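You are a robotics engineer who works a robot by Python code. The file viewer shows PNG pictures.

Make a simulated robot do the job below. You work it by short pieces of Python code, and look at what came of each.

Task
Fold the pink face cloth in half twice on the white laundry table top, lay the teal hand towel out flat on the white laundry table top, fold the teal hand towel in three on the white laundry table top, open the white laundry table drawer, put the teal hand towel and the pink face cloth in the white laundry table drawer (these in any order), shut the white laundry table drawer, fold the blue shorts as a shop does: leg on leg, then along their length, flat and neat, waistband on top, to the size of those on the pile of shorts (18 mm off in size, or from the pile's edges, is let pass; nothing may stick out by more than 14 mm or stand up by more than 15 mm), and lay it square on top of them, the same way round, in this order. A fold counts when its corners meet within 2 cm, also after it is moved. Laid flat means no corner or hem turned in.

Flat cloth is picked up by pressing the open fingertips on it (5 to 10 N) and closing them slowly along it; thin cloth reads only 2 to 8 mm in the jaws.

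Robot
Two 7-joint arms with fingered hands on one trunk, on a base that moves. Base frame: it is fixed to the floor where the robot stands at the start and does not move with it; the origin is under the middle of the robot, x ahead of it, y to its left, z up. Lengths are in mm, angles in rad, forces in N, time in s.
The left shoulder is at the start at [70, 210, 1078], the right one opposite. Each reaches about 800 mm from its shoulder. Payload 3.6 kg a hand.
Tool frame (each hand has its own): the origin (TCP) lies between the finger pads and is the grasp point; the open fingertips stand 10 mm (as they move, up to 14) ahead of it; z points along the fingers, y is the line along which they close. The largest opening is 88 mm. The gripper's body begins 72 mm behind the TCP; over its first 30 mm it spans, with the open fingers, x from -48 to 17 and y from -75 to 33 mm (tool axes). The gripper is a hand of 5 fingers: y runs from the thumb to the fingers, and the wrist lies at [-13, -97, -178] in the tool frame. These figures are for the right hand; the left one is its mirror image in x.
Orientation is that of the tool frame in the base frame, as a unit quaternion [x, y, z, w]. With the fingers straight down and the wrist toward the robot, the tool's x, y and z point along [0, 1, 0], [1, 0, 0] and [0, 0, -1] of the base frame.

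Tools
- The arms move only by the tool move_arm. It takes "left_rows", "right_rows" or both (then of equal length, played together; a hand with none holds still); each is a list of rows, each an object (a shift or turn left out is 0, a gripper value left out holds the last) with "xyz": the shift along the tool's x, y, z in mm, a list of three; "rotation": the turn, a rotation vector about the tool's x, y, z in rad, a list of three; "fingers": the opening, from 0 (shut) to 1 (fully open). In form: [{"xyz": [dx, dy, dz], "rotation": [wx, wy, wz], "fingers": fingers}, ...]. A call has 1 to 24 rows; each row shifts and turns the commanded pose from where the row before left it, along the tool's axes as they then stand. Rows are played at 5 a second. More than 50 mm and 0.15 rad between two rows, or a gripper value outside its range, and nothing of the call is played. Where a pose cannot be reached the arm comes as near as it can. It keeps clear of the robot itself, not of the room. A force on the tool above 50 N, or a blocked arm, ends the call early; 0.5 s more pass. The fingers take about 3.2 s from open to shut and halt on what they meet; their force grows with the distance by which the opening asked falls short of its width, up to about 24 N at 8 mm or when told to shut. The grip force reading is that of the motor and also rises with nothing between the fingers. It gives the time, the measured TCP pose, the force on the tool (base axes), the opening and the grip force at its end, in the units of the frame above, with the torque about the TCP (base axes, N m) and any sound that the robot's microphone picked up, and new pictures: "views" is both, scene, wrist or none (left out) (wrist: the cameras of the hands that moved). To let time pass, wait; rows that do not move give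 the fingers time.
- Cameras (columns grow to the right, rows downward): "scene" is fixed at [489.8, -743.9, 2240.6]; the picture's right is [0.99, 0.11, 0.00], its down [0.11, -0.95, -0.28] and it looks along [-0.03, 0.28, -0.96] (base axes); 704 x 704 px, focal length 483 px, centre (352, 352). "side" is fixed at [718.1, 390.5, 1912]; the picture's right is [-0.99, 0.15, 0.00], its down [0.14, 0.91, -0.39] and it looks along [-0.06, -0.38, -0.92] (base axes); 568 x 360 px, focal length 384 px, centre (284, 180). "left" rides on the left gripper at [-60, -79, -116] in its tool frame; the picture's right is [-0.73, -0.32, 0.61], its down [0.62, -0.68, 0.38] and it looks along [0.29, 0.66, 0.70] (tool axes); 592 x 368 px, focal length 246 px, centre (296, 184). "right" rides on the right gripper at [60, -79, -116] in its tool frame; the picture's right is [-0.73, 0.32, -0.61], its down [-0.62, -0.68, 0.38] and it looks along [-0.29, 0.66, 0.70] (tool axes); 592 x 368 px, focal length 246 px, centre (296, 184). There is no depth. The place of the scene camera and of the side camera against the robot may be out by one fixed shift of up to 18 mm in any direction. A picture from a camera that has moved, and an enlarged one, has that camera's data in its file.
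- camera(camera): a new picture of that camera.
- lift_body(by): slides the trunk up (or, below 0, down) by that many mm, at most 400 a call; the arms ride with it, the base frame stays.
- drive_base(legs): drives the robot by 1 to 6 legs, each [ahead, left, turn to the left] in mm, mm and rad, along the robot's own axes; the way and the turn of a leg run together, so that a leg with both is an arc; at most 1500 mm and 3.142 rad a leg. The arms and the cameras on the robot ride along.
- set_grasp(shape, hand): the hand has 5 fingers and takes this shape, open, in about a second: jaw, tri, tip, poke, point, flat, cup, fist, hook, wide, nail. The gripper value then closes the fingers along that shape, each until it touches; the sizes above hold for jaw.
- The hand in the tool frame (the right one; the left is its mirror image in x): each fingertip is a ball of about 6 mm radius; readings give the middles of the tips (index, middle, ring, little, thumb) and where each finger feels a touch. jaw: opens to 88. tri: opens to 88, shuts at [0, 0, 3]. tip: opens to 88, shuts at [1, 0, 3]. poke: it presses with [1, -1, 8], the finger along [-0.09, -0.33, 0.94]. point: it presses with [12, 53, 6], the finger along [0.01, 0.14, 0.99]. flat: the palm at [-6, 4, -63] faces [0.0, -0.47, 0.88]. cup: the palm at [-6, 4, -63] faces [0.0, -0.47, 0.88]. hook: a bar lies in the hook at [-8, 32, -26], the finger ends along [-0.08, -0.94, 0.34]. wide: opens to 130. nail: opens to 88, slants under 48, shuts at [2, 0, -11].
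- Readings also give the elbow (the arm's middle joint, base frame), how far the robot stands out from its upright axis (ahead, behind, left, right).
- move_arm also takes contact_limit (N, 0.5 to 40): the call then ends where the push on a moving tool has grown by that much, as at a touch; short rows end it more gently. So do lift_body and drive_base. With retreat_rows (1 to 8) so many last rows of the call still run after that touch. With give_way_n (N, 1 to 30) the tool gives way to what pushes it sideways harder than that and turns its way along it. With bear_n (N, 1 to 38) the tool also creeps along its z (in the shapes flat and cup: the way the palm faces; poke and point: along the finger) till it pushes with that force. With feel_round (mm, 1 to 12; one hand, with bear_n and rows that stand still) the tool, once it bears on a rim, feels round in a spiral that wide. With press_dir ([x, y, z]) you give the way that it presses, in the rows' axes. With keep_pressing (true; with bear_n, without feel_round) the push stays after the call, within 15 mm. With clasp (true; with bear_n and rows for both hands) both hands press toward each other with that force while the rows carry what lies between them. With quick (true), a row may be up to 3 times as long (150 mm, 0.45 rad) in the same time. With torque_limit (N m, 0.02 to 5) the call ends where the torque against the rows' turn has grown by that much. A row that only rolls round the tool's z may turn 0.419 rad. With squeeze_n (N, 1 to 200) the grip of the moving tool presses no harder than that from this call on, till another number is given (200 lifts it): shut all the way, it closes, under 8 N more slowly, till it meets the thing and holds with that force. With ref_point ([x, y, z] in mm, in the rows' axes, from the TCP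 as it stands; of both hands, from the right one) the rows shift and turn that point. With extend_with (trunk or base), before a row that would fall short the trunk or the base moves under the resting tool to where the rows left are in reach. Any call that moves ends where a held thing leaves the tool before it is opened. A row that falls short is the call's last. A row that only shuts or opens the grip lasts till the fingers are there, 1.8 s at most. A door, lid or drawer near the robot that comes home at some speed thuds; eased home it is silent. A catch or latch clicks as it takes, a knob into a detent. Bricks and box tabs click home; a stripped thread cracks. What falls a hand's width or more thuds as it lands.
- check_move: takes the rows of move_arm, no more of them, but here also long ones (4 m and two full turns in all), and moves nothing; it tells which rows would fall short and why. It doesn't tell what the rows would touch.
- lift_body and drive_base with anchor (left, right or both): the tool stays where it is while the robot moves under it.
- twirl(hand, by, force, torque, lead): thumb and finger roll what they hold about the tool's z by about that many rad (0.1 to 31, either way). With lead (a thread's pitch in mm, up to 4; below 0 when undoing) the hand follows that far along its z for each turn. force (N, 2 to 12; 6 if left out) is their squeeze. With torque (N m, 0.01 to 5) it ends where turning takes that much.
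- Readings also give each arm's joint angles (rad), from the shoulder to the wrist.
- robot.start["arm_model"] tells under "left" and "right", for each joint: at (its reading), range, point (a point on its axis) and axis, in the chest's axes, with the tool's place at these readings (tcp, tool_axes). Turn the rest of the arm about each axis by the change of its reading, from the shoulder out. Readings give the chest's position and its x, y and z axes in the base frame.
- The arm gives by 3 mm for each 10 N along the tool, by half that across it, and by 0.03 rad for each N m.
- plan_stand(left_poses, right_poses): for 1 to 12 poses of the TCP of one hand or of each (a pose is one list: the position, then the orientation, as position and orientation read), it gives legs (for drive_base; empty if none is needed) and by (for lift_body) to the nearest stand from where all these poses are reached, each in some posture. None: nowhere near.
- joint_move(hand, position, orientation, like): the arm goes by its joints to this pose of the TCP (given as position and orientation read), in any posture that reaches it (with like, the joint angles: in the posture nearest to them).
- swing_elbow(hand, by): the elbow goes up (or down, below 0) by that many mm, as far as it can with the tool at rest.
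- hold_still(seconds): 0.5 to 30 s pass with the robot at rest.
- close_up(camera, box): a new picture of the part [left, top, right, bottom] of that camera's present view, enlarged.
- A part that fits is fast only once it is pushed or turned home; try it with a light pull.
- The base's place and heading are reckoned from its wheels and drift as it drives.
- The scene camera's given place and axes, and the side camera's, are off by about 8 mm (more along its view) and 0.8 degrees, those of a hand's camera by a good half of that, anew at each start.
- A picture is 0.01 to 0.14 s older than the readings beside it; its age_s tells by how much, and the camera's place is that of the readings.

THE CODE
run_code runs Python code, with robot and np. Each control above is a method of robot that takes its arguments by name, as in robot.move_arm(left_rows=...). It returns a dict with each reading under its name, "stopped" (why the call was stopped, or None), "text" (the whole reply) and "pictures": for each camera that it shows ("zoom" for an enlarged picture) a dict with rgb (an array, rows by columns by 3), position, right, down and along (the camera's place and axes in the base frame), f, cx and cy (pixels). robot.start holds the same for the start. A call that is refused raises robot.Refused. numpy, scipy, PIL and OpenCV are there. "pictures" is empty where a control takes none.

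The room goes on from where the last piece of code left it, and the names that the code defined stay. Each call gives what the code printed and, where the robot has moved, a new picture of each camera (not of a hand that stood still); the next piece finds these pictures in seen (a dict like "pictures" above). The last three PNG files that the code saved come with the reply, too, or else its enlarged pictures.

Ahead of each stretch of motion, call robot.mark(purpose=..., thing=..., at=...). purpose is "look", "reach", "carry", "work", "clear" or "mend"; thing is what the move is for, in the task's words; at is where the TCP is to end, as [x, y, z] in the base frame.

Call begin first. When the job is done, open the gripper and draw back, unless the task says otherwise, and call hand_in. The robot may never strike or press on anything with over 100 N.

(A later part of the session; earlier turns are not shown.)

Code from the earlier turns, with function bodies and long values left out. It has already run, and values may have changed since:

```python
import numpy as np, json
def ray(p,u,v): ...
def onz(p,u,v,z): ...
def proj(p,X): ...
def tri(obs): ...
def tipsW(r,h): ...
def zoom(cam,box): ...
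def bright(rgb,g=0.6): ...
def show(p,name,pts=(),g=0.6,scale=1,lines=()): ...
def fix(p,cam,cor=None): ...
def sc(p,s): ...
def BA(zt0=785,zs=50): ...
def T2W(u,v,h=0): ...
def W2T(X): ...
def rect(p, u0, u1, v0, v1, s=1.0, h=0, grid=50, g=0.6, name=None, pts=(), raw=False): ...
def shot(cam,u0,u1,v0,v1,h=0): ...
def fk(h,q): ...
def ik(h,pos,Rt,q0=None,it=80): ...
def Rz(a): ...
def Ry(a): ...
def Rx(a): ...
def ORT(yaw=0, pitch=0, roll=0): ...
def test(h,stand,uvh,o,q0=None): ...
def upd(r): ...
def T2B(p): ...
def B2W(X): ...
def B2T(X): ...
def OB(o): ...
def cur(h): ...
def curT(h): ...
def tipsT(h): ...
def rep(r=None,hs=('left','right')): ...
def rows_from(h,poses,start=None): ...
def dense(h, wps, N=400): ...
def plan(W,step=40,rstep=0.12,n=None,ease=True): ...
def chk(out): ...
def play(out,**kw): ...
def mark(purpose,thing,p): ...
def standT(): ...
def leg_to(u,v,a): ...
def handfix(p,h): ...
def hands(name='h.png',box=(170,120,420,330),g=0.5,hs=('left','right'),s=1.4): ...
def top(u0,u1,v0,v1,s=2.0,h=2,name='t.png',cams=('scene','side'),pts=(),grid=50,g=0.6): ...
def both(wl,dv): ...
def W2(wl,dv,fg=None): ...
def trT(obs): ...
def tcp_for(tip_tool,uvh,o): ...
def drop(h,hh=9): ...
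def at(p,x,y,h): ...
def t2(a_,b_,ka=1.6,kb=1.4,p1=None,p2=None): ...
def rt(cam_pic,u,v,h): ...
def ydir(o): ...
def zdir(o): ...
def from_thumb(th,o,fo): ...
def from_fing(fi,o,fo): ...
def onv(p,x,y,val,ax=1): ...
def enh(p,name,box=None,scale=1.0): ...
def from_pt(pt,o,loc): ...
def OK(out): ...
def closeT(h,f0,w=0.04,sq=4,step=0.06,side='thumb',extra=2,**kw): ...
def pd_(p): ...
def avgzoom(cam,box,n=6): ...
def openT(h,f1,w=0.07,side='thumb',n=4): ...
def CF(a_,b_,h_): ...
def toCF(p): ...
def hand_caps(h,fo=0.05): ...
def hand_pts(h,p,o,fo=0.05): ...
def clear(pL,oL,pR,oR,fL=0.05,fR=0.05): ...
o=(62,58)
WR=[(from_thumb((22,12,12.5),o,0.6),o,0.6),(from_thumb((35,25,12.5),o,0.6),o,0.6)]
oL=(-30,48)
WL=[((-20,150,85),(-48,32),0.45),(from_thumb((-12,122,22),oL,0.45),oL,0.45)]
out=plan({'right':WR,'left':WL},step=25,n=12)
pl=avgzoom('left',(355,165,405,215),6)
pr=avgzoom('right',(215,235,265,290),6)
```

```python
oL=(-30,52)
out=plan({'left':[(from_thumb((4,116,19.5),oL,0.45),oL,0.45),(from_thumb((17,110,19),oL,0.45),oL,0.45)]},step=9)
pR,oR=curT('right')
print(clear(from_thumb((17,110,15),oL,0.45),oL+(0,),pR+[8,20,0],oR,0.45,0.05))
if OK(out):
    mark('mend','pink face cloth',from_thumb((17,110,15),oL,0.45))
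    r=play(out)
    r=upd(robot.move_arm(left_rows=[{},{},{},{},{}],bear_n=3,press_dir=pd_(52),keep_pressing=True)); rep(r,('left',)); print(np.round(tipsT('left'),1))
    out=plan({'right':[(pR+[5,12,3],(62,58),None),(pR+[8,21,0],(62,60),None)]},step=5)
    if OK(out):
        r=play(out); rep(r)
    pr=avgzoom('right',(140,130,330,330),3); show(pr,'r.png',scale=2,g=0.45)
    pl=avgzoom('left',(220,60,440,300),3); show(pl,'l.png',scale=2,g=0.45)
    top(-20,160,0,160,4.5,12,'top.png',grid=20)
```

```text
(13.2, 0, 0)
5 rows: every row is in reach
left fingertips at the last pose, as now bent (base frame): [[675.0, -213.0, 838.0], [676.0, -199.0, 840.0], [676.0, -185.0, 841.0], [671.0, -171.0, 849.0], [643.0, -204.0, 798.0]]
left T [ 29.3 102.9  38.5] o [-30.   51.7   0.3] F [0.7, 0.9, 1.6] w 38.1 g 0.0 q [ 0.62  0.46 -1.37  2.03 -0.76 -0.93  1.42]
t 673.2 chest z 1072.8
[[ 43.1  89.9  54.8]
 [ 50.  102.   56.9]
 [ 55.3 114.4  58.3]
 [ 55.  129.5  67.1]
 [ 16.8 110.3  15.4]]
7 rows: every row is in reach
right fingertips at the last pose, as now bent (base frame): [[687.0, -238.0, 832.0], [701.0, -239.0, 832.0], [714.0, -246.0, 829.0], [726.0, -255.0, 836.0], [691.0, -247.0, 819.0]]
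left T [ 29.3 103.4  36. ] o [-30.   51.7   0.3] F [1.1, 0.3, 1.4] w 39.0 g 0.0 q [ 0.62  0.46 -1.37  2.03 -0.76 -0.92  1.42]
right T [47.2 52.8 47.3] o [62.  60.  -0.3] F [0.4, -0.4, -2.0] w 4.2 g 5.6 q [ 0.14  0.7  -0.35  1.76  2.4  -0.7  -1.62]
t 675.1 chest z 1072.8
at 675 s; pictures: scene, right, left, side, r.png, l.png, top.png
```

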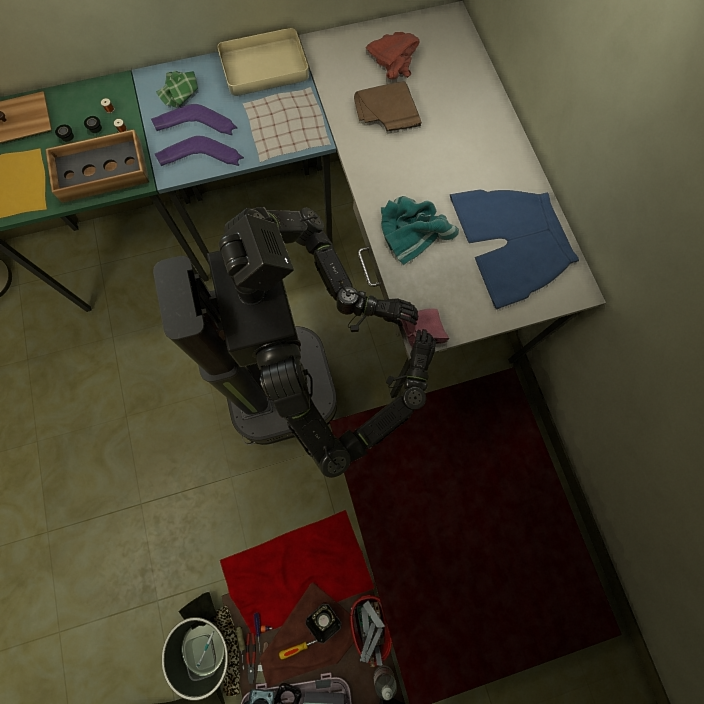

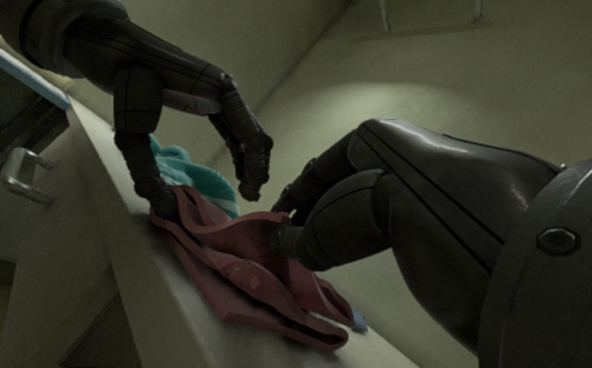

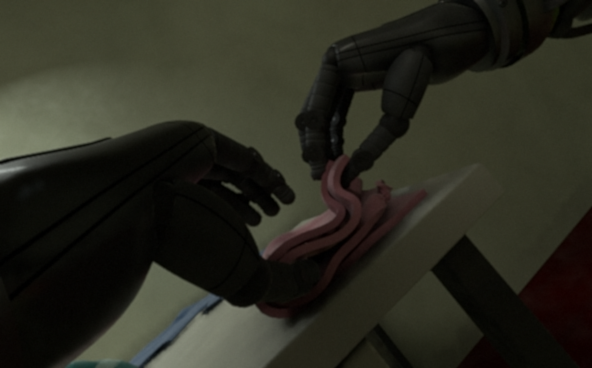

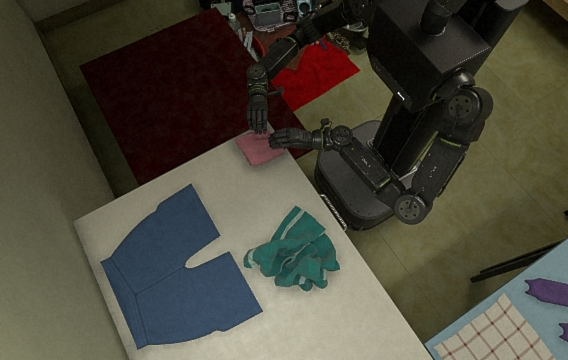

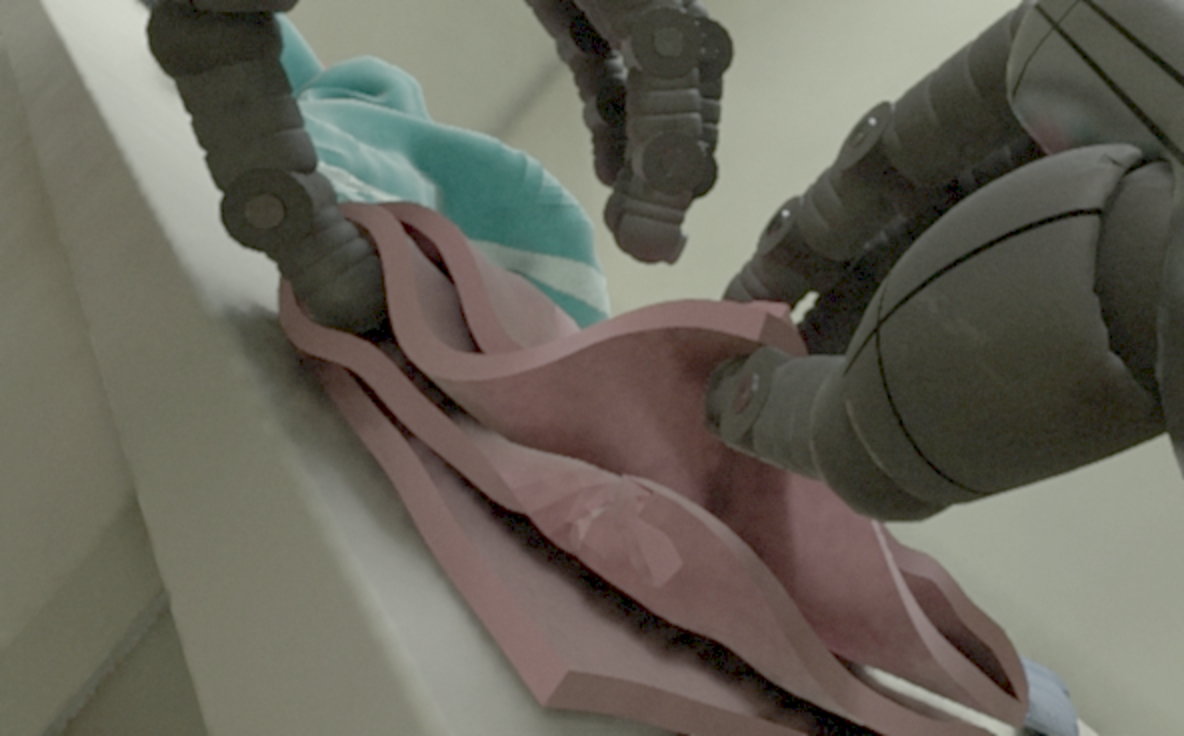

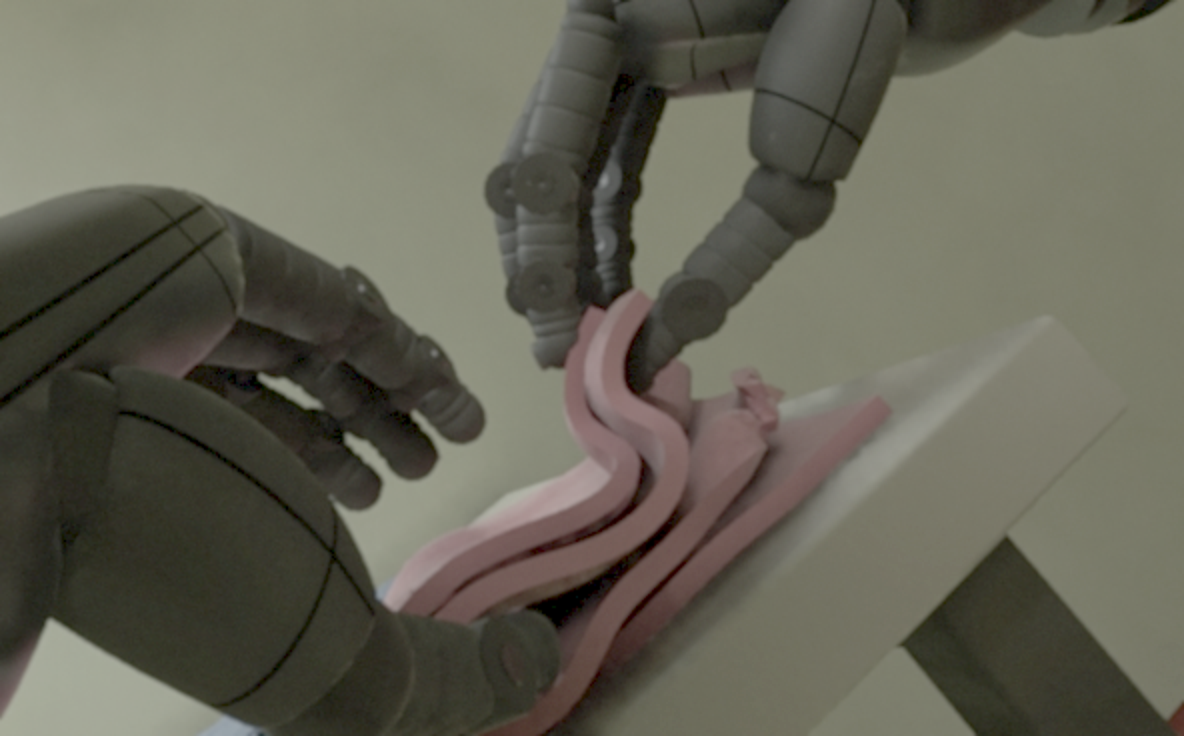

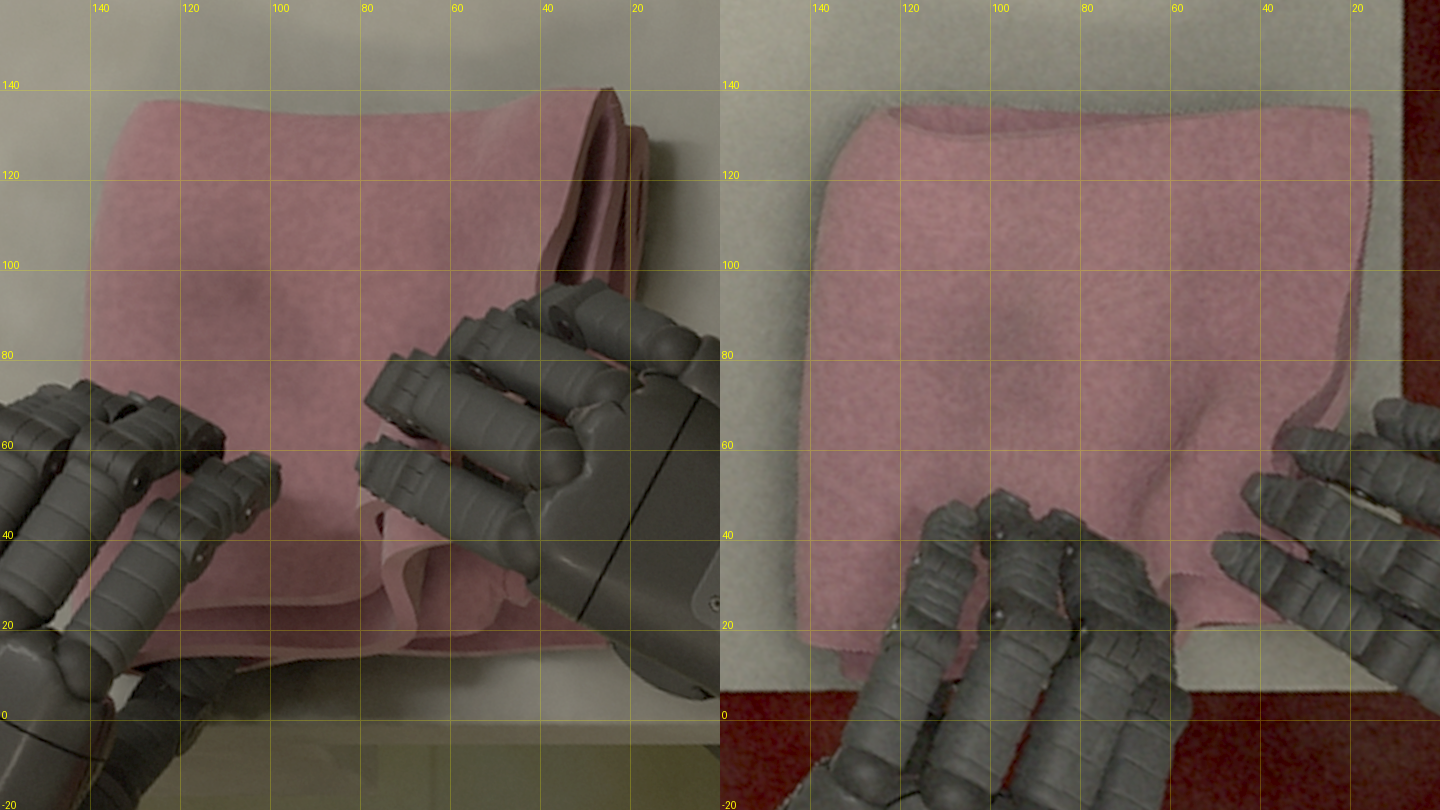

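```python
oL=(-30,52)
seq=[(0.45,(17,110,18)),(0.45,(20,108,22)),(0.42,(25,106,24)),(0.35,(28,105,25)),(0.27,(28,105,26)),(0.19,(28,105,26)),(0.12,(28,105,26)),(0.05,(28,105,26)),(0,(28,105,26)),(0,(28,105,26)),(0,(28,105,26)),(0,(28,105,26))]
poses=[(T2B(from_thumb(th_,oL,max(ff,0.09))),OB(oL),ff) for ff,th_ in seq]
out={'left_rows':rows_from('left',poses)}
if OK(out):
    mark('mend','pink face cloth',from_thumb((29,114,26),oL,0.09))
    r=upd(robot.move_arm(**out,squeeze_n=4)); rep(r,('left',)); print(np.round(tipsT('left'),1))
    pL,_=curT('left')
    r=play(plan({'left':[(pL+[1,9,0],oL,None)]},step=3,ease=False)); rep(r,('left',)); print(r['stopped'])
    pr=avgzoom('right',(140,130,330,330),3); show(pr,'r.png',scale=2,g=0.45)
    pl=avgzoom('left',(220,60,440,300),3); show(pl,'l.png',scale=2,g=0.45)
    top(-20,160,0,160,4.5,12,'top.png',grid=20)
```

```text
12 rows: every row is in reach
left fingertips at the last pose, as now bent (base frame): [[677.0, -213.0, 833.0], [679.0, -199.0, 834.0], [679.0, -185.0, 835.0], [673.0, -171.0, 844.0], [645.0, -204.0, 794.0]]
left T [ 32.5 102.5  35.2] o [-29.6  52.2  -0.3] F [1.0, 0.8, 1.7] w 3.3 g 3.5 q [ 0.61  0.46 -1.36  2.01 -0.78 -0.91  1.44]
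t 678.2 chest z 1072.8
[[ 36.2  94.2  38.1]
 [ 42.8 107.3  40.1]
 [ 45.1 123.2  35.3]
 [ 44.7 137.2  42.3]
 [ 29.1 104.7  25.8]]
left T [ 33.7 111.   35. ] o [-30.6  51.9   0.4] F [0.9, 1.0, 1.6] w 3.0 g 4.5 q [ 0.61  0.49 -1.35  2.03 -0.77 -0.89  1.43]
t 679.5 chest z 1072.8
None
at 680 s; pictures: scene, left, side, r.png, l.png, top.png
```

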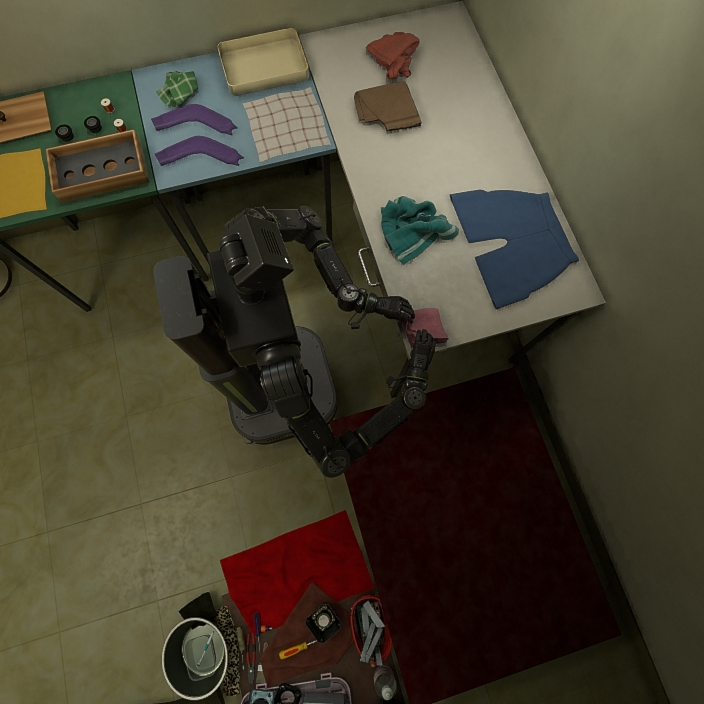

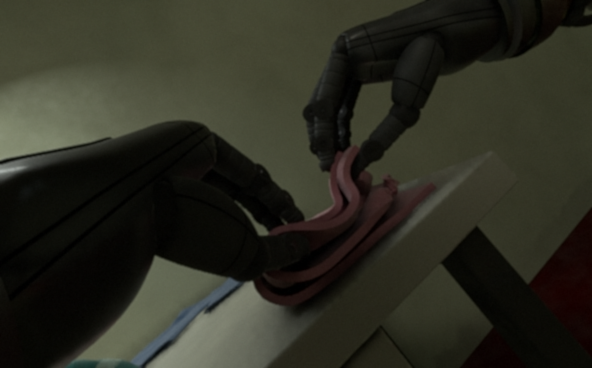

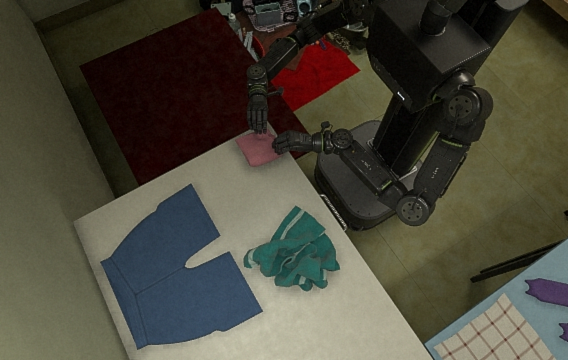

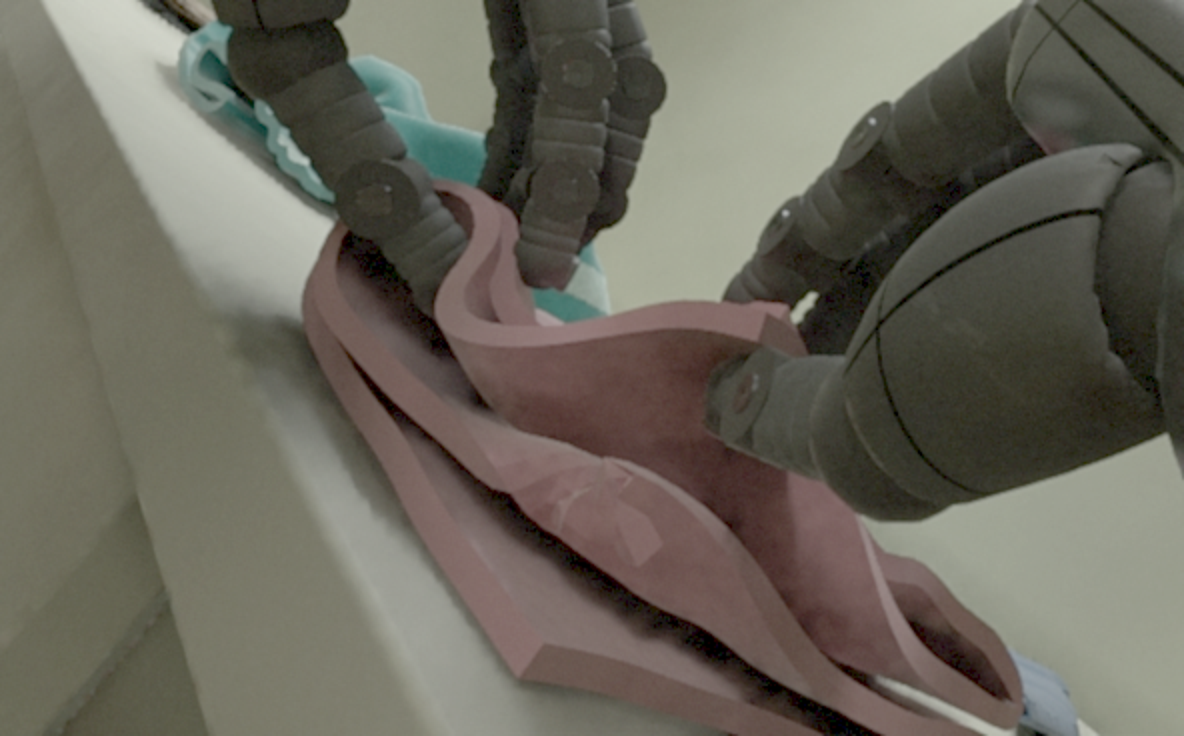

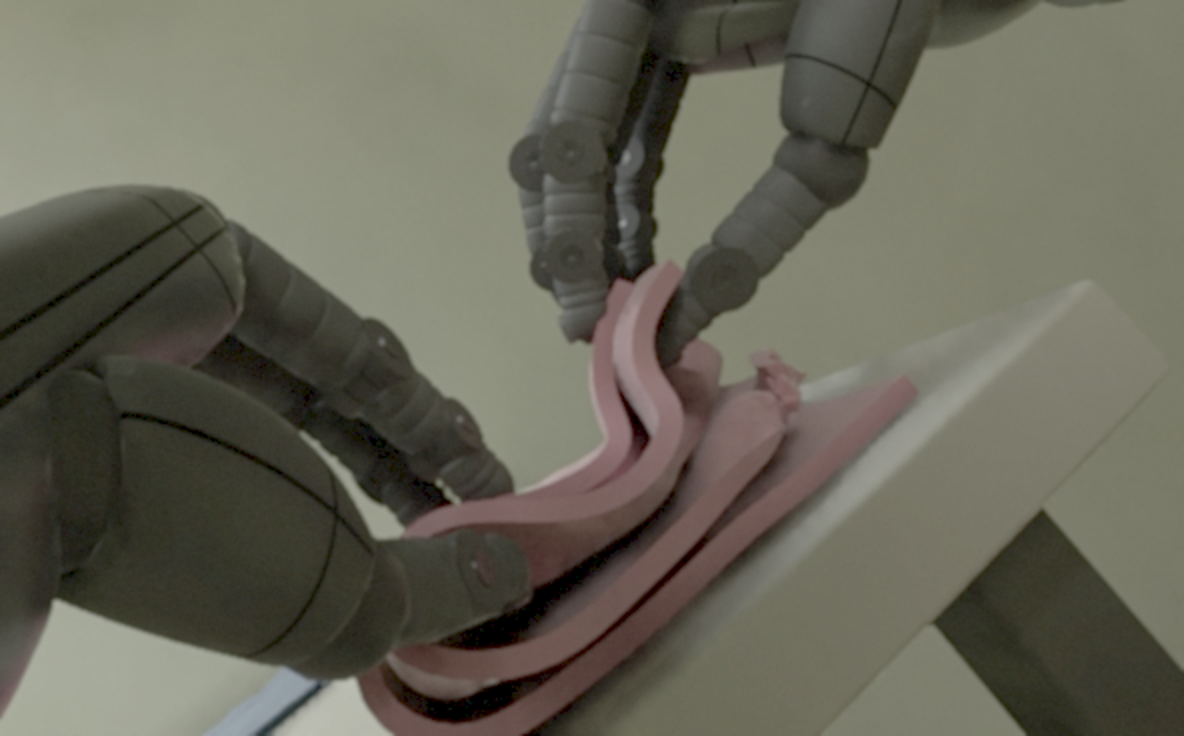

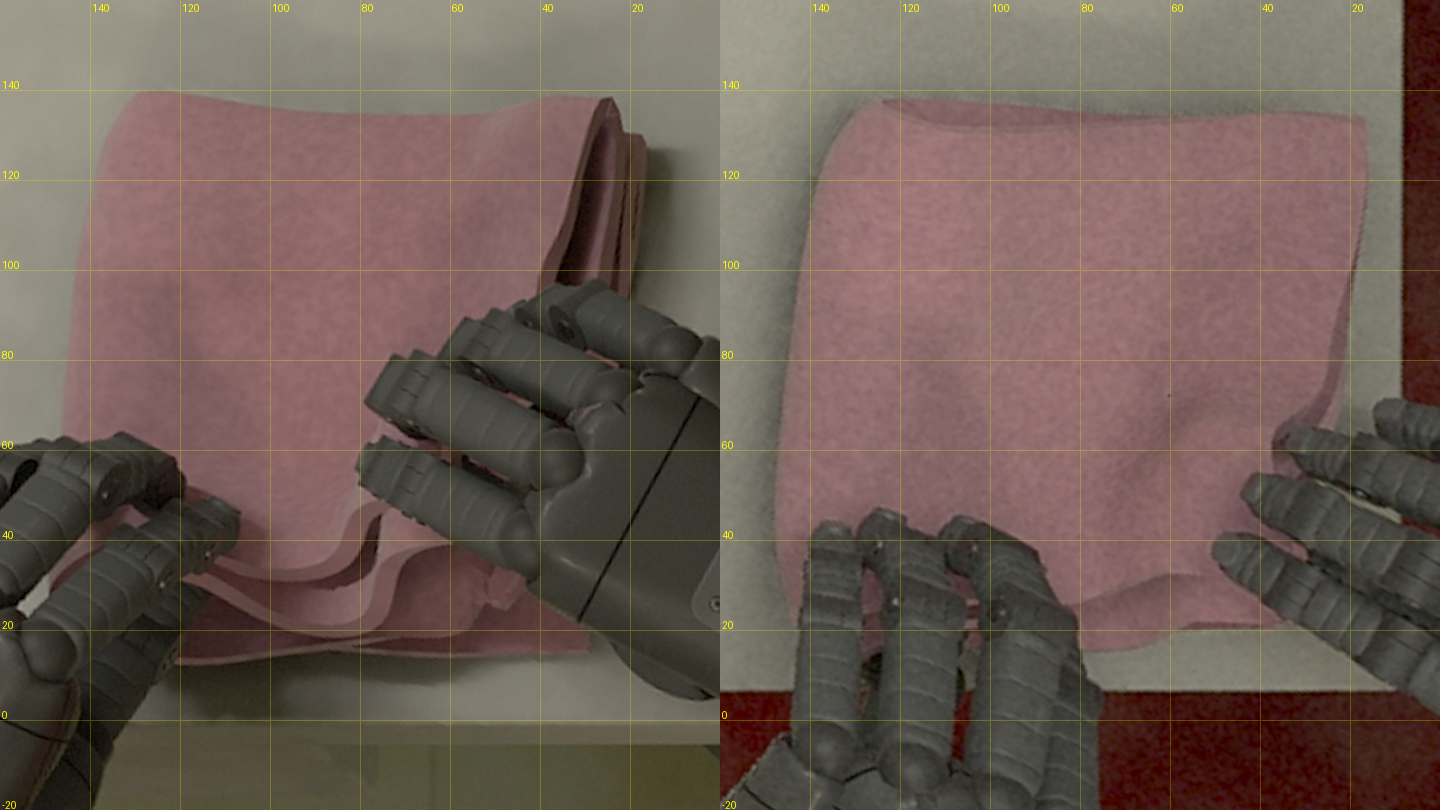

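```python
import time, inspect
print(curT('right'), curT('left'))
print(tipsT('right')); print(tipsT('left'))
hands()
```

```text
(array([47.12 , 52.844, 47.3  ]), array([61.978, 59.809, -0.281])) (array([ 33.663, 110.977,  35.   ]), array([-30.621,  51.915,   0.4  ]))
[[45.092 60.505 53.059]
 [58.22  53.668 52.635]
 [67.898 42.511 49.82 ]
 [76.538 29.26  56.115]
 [45.868 50.896 39.156]]
[[ 37.322 102.685  37.862]
 [ 44.048 115.655  39.901]
 [ 46.463 131.641  35.251]
 [ 46.175 145.558  42.398]
 [ 30.33  113.32   25.605]]
at 680 s; pictures: h.png
```

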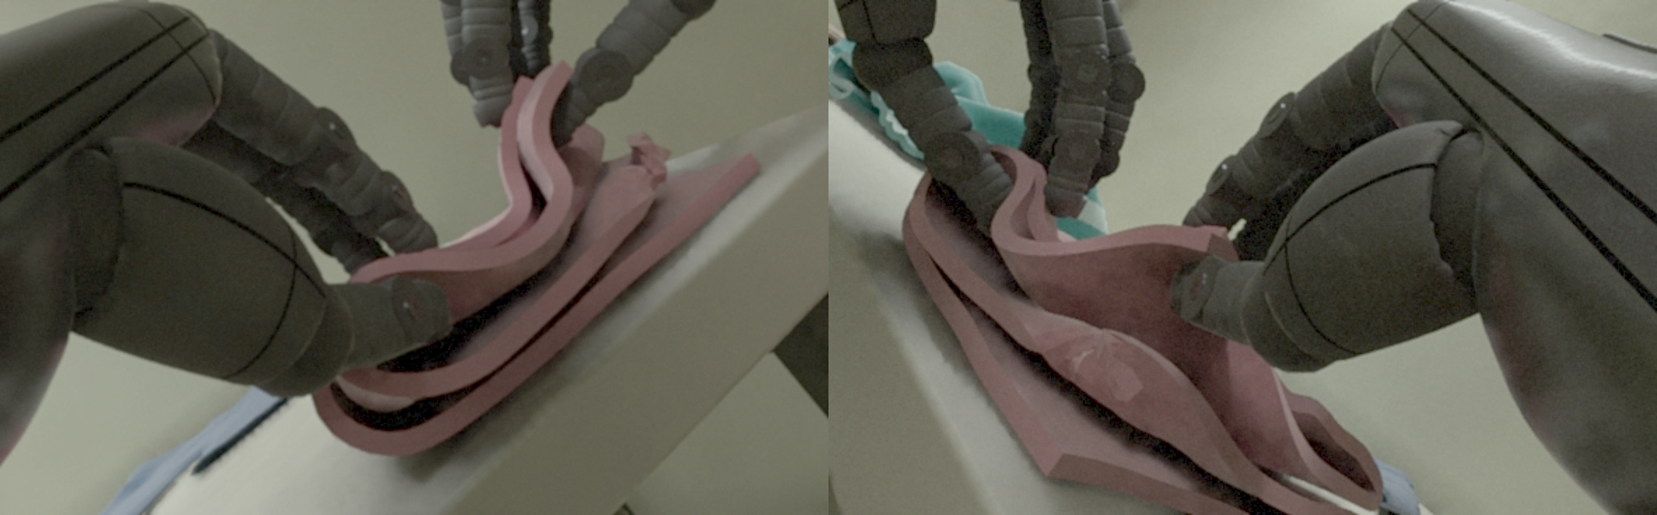

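```python
pl=avgzoom('left',(290,125,410,225),4); pr=avgzoom('right',(200,185,330,325),4)
print(pl['rgb'].shape, pr['rgb'].shape)
show(pl,'a.png',g=0.5); show(pr,'b.png',g=0.5)
top(-20,180,-20,180,s=3,h=10,name='t.png',grid=20)
```

```text
(368, 592, 3) (368, 592, 3)
at 680 s; pictures: a.png, b.png, t.png
```

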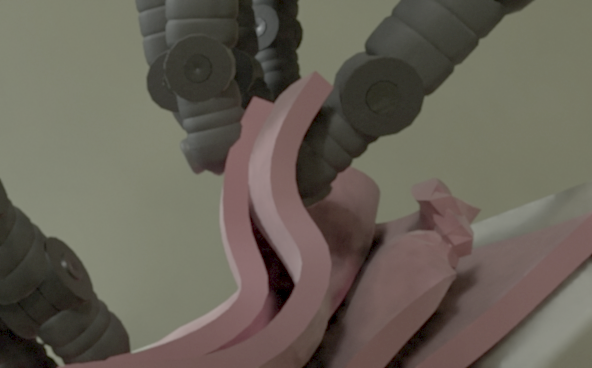

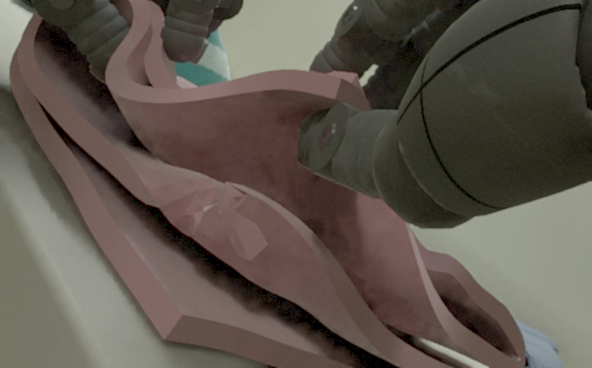

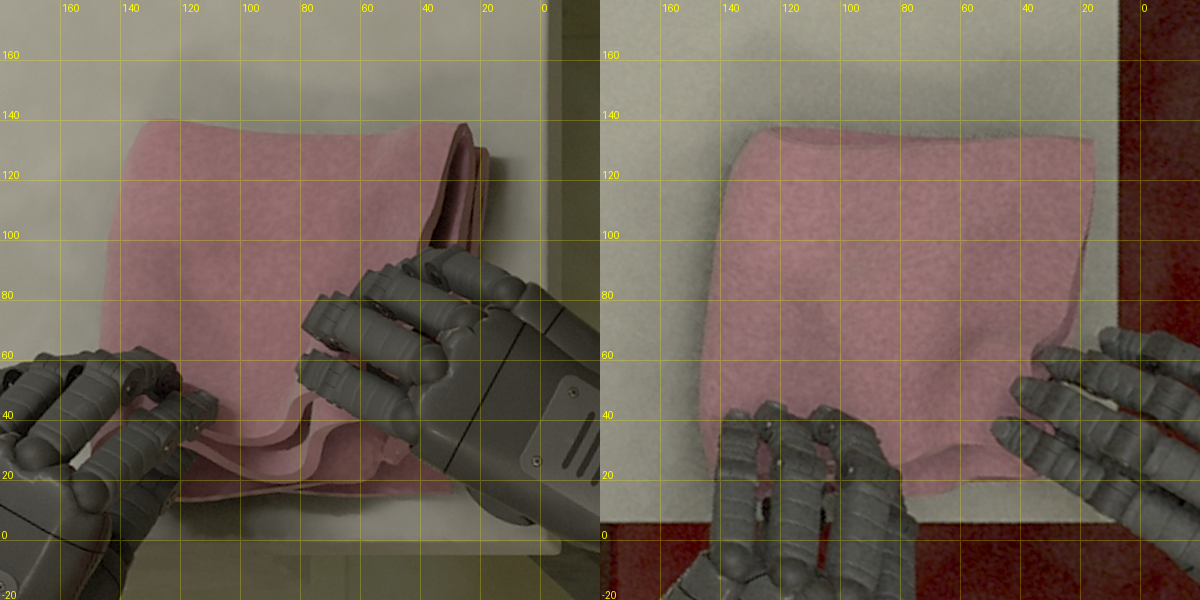

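```python
print('TL',trT([(pl,323,80),(pr,345,92)]))
print('BL',trT([(pl,262,101),(pr,352,76)]))
print('C tab',trT([(pl,430,188),(pr,252,245)]), trT([(pl,470,212),(pr,252,245)]))
print('knot',trT([(pl,450,225),(pr,220,200)]))
print('BR',at(pr,175,328,5))
p2=avgzoom('left',(340,130,430,200),4); show(p2,'a.png',g=0.5)
```

```text
TL (array([34.2, 45.6, 49.6]), [0.1, 0.1])
BL (array([41.6, 53.2, 53.9]), [0.1, 0.1])
C tab (array([35. , 42.1, 20. ]), [3.9, 3.9]) (array([33.3, 41. , 16.7]), [0.2, 0.2])
knot (array([27.3, 48.8, 18.9]), [0.3, 0.3])
BR [14.7 28.   5. ]
at 680 s; pictures: a.png
```

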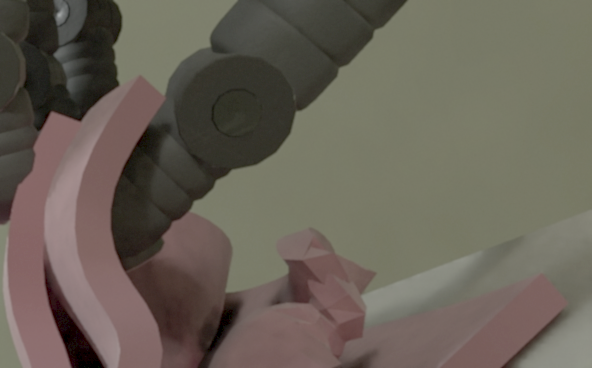

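```python
print('BR',trT([(p2,553,288),(pr,175,328)]))
out=plan({'right':[((42,44,42),(62,62),None),((40,40,35),(62,66),None)]},step=8)
print(chk(out))
if OK(out):
    mark('work','pink face cloth',(40,40,35))
    r=play(out); rep(r)
hands()
```

```text
BR (array([19.6, 32. ,  4. ]), [1.0, 1.0])
4 rows: every row is in reach
right fingertips at the last pose, as now bent (base frame): [[685.0, -253.0, 821.0], [699.0, -254.0, 821.0], [713.0, -261.0, 817.0], [725.0, -270.0, 822.0], [689.0, -261.0, 807.0]]
{'stopped': None, 'text': 'every row is in reach\nright fingertips at the last pose, as now bent (base frame): [[685.0, -253.0, 821.0], [699.0, -254.0, 821.0], [713.0, -261.0, 817.0], [725.0, -270.0, 822.0], [689.0, -261.0, 807.0]]', 'every row is in reach': '', 'right fingertips at the last pose, as now bent (base frame)': [[685.0, -253.0, 821.0], [699.0, -254.0, 821.0], [713.0, -261.0, 817.0], [725.0, -270.0, 822.0], [689.0, -261.0, 807.0]], 'pictures': {}}
4 rows: every row is in reach
right fingertips at the last pose, as now bent (base frame): [[685.0, -253.0, 821.0], [699.0, -254.0, 821.0], [713.0, -261.0, 817.0], [725.0, -270.0, 822.0], [689.0, -261.0, 807.0]]
left T [ 33.9 111.3  35.3] o [-30.7  51.9   0.5] F [0.9, 0.9, 1.4] w 3.0 g 3.9 q [ 0.61  0.49 -1.35  2.03 -0.77 -0.89  1.43]
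right T [39.8 40.3 34.9] o [61.7 66.   0.3] F [0.7, 0.2, -1.7] w 4.5 g 5.1 q [ 0.08  0.61 -0.26  1.67  2.48 -0.85 -1.76]
t 681.1 chest z 1072.8
at 681 s; pictures: scene, right, side, h.png
```

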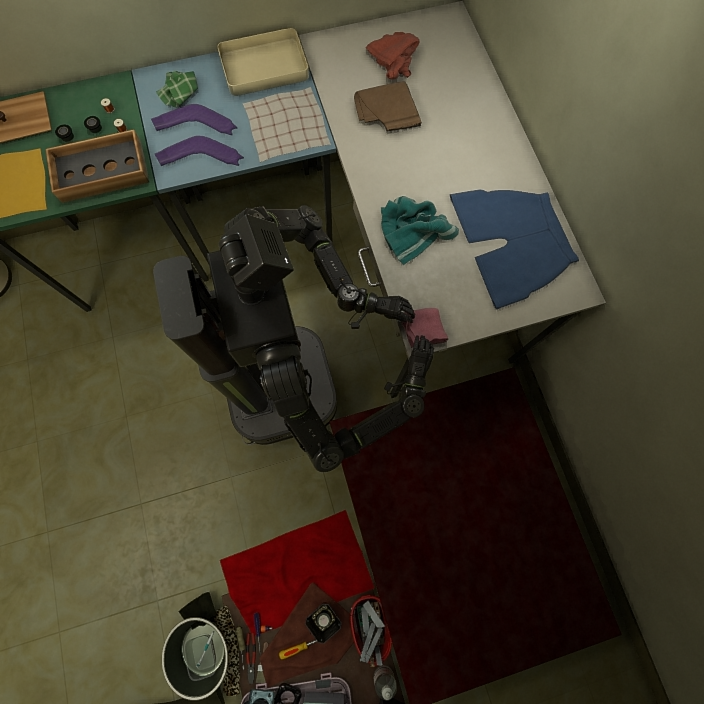

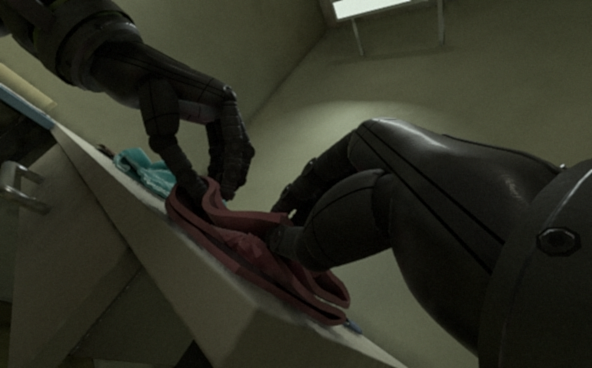

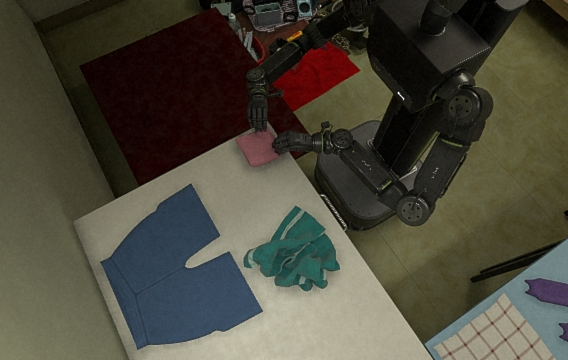

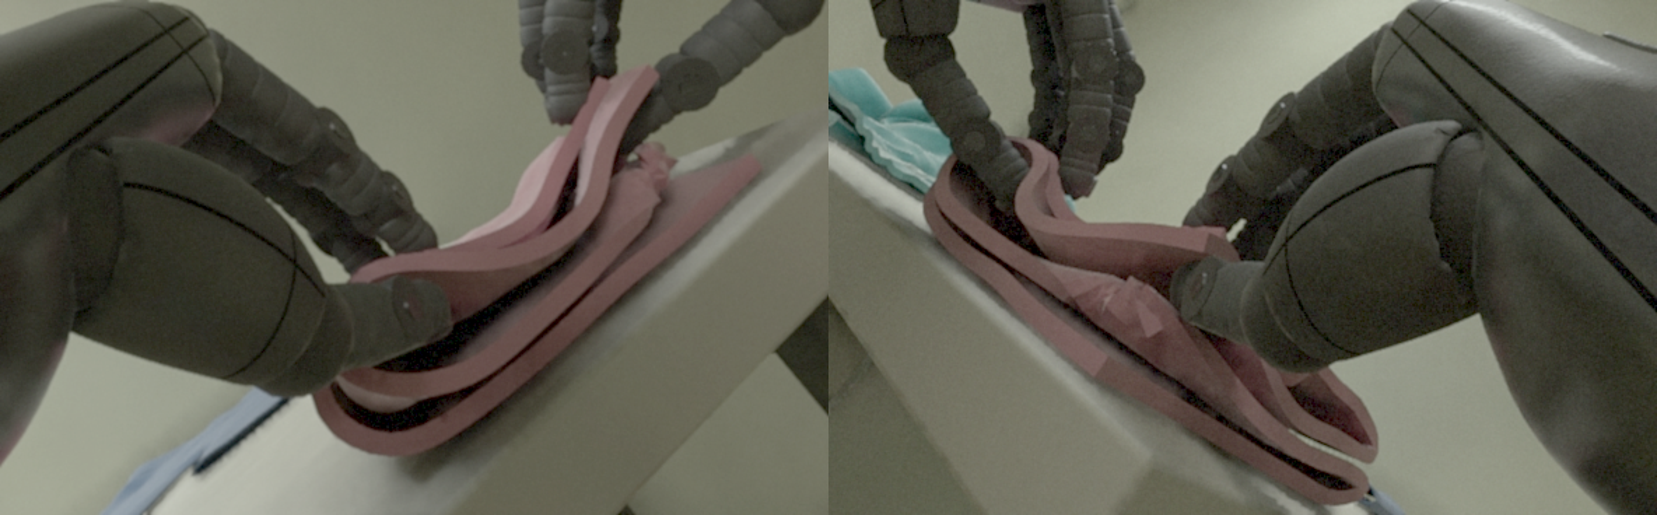

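```python
pl=avgzoom('left',(320,125,430,205),4); pr=avgzoom('right',(220,195,320,285),4)
show(pl,'a.png',g=0.5); show(pr,'b.png',g=0.5)
```

```text
at 682 s; pictures: a.png, b.png
```

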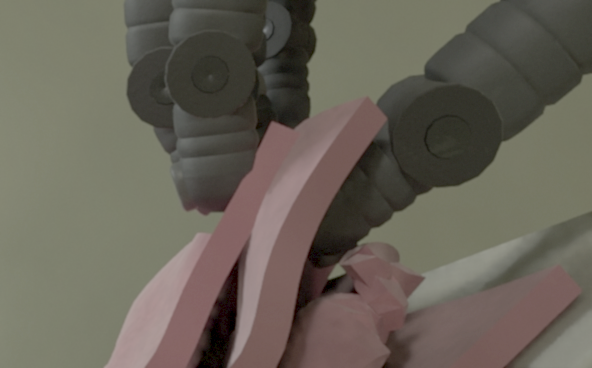

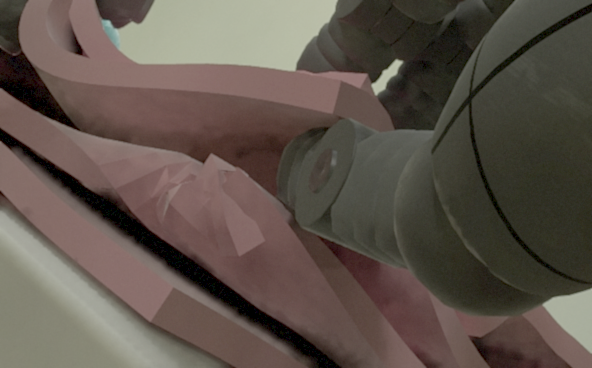

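```python
print('TL',trT([(pl,377,108),(pr,338,97)]))
print('BL',trT([(pl,282,126),(pr,365,78)]))
print('C tab',trT([(pl,412,280),(pr,250,245)]))
print('BR',trT([(pl,572,279),(pr,162,304)]))
print(tipsT('right')[4], tipsT('left')[4])
```

```text
TL (array([25.3, 33.9, 35.5]), [0.1, 0.1])
BL (array([34.8, 40.3, 41.5]), [0.1, 0.1])
C tab (array([34.6, 40.5, 14.2]), [0.0, 0.0])
BR (array([19.2, 32.8,  4. ]), [0.6, 0.6])
[39.41  40.036 27.093] [ 30.588 113.657  25.903]
at 682 s; pictures: none, as the robot has not moved
```

```python
mark('clear','pink face cloth',(0,111,45))
r=openT('left',0.3,w=0.04,side='thumb',n=3)
print(type(r))
rep(None)
print(tipsT('left'))
```

```text
<class 'dict'>
left T [ 39.1 108.   43.9] o [-30.8  52.    0.6] F [0.3, 1.3, 1.0] w 25.2 g 0.1 q [ 0.64  0.48 -1.34  2.03 -0.73 -0.89  1.41]
right T [39.7 40.4 35. ] o [62.  65.9  0.1] F [0.6, 0.7, -1.6] w 4.5 g 4.7 q [ 0.08  0.61 -0.26  1.67  2.48 -0.85 -1.76]
t 683.7 chest z 1072.8
[[ 49.412  96.016  56.32 ]
 [ 56.126 108.421  56.778]
 [ 60.438 121.178  58.735]
 [ 61.206 136.533  68.421]
 [ 29.817 114.074  27.076]]
at 684 s; pictures: scene, left, side
```

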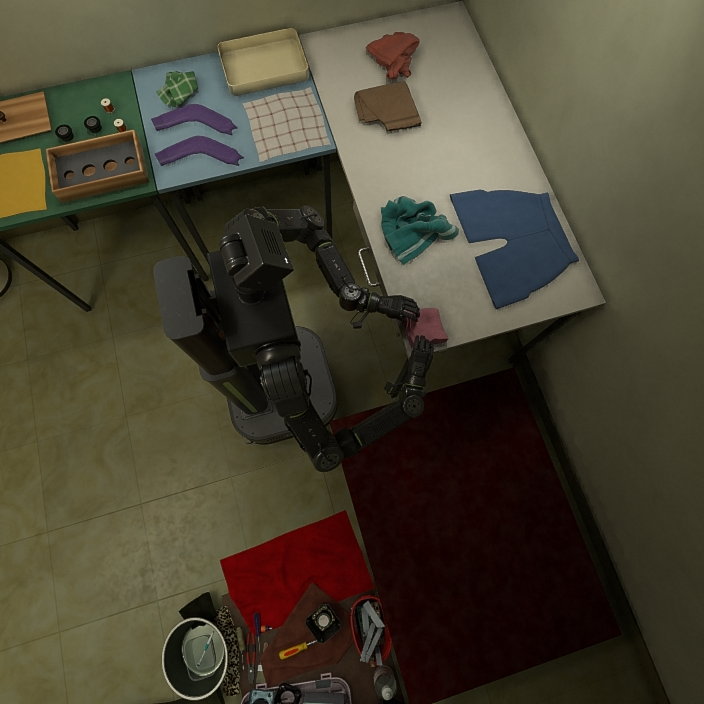

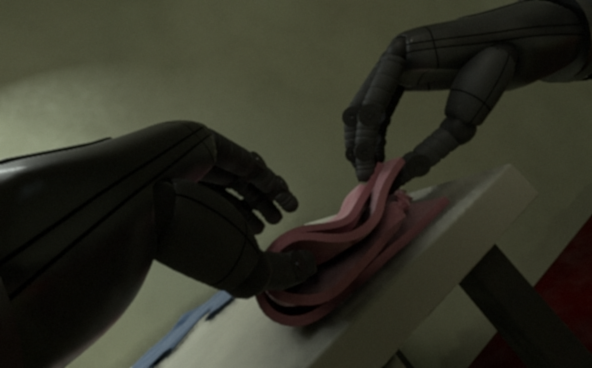

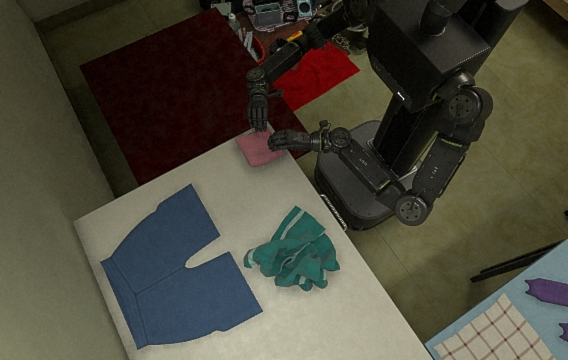

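```python
p,o=curT('left')
out=plan({'left':[((p[0]-14,p[1]+2,p[2]-3),(-31,52),None),((p[0]-40,p[1]+8,p[2]-3),(-31,52),None)]},step=10)
if OK(out):
    r=play(out); rep(r)
hands()
```

```text
6 rows: every row is in reach
left fingertips at the last pose, as now bent (base frame): [[638.0, -213.0, 834.0], [639.0, -199.0, 834.0], [639.0, -184.0, 836.0], [633.0, -171.0, 844.0], [613.0, -204.0, 804.0]]
left T [ -0.1 116.   41.5] o [-30.5  52.   -0.4] F [1.1, 0.1, 1.0] w 26.1 g 0.2 q [ 0.57  0.52 -1.38  2.14 -0.79 -0.95  1.4 ]
right T [39.7 40.4 35. ] o [62.  65.9  0.1] F [0.3, 0.6, -1.6] w 4.5 g 5.3 q [ 0.08  0.61 -0.26  1.67  2.48 -0.85 -1.76]
t 685.4 chest z 1072.4
at 685 s; pictures: scene, left, side, h.png
```

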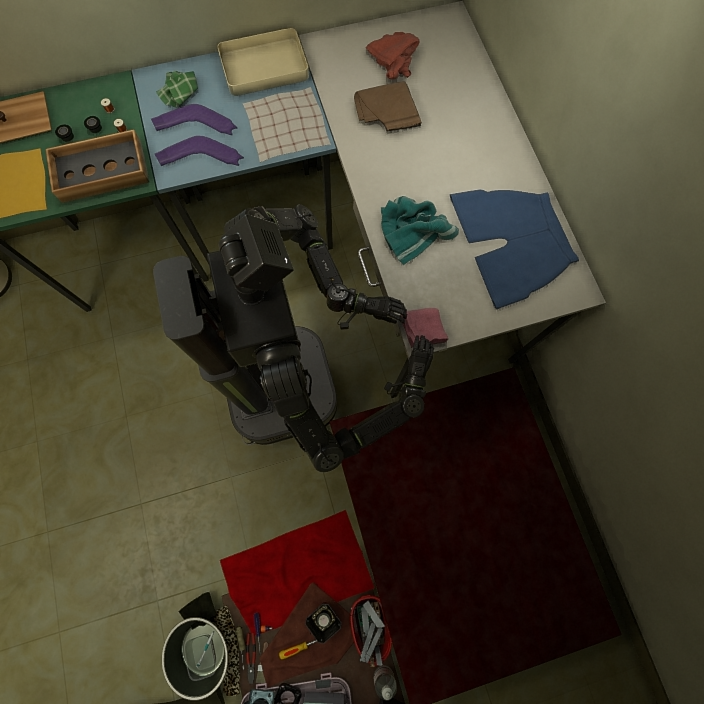

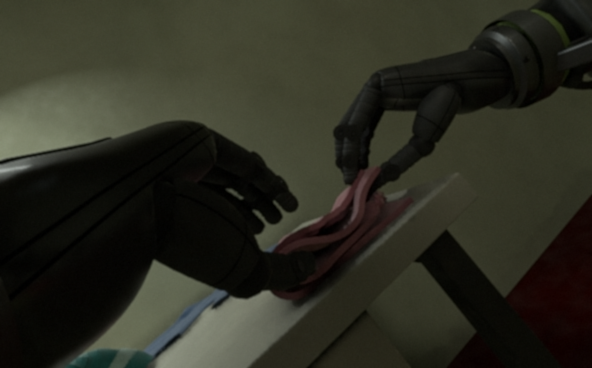

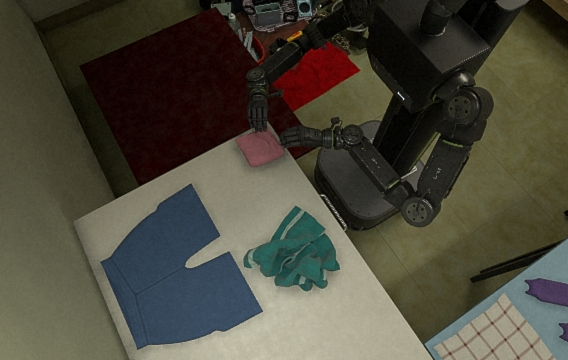

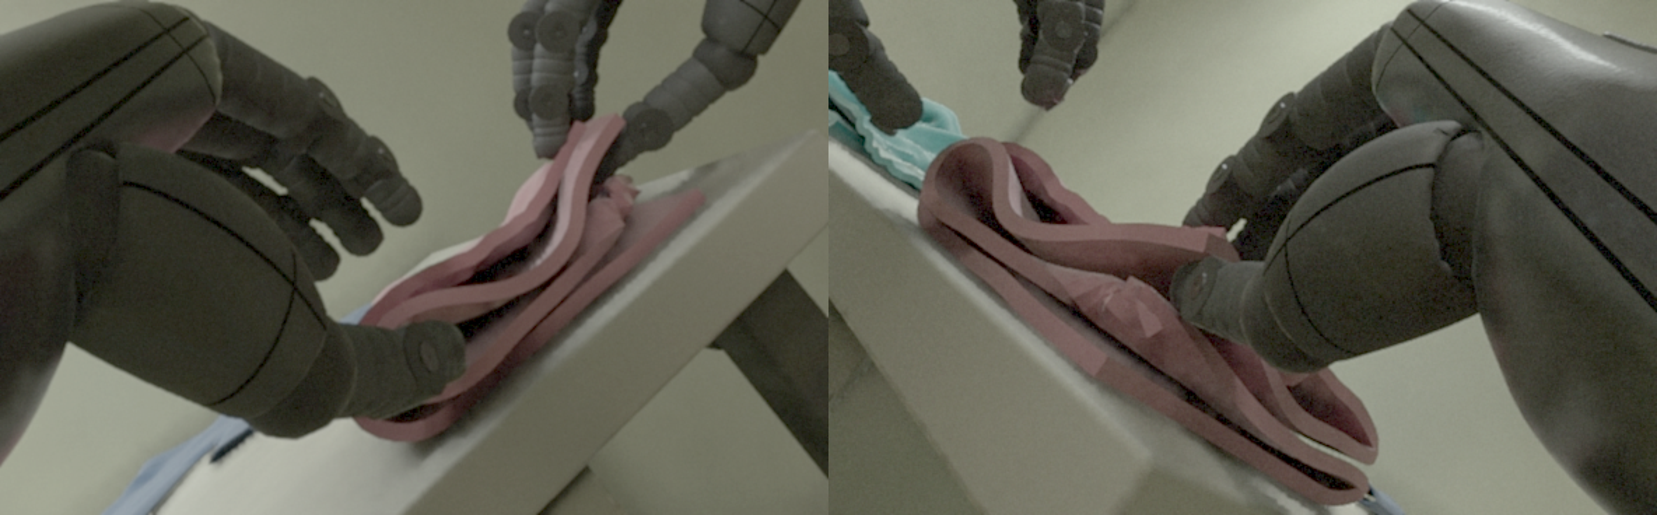

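```python
mark('clear','pink face cloth',(28,5,42))
r=openT('right',0.25,w=0.05,side='thumb',n=3)
p,o=curT('right'); print(p,o,tipsT('right')[4])
out=plan({'right':[((p[0]-3,p[1]-12,p[2]-1),(62,66),None),((p[0]-10,p[1]-40,p[2]-3),(62,66),None)]},step=10)
if OK(out):
    r=play(out); rep(r)
hands()
```

```text
[41.873 43.441 43.   ] [61.951 65.881  0.147] [39.591 38.531 26.028]
6 rows: every row is in reach
right fingertips at the last pose, as now bent (base frame): [[692.0, -286.0, 834.0], [706.0, -288.0, 834.0], [720.0, -292.0, 835.0], [732.0, -301.0, 841.0], [696.0, -302.0, 802.0]]
left T [ -0.1 115.9  41.5] o [-30.5  52.   -0.4] F [1.3, 0.2, 1.0] w 26.1 g 0.1 q [ 0.57  0.52 -1.38  2.14 -0.8  -0.95  1.4 ]
right T [31.6  3.3 39.8] o [61.9 66.   0.2] F [0.7, 0.9, -1.7] w 23.1 g 0.1 q [ 0.02  0.63 -0.14  1.66  2.47 -0.95 -1.72]
t 688.1 chest z 1072.8
at 688 s; pictures: scene, right, side, h.png
```

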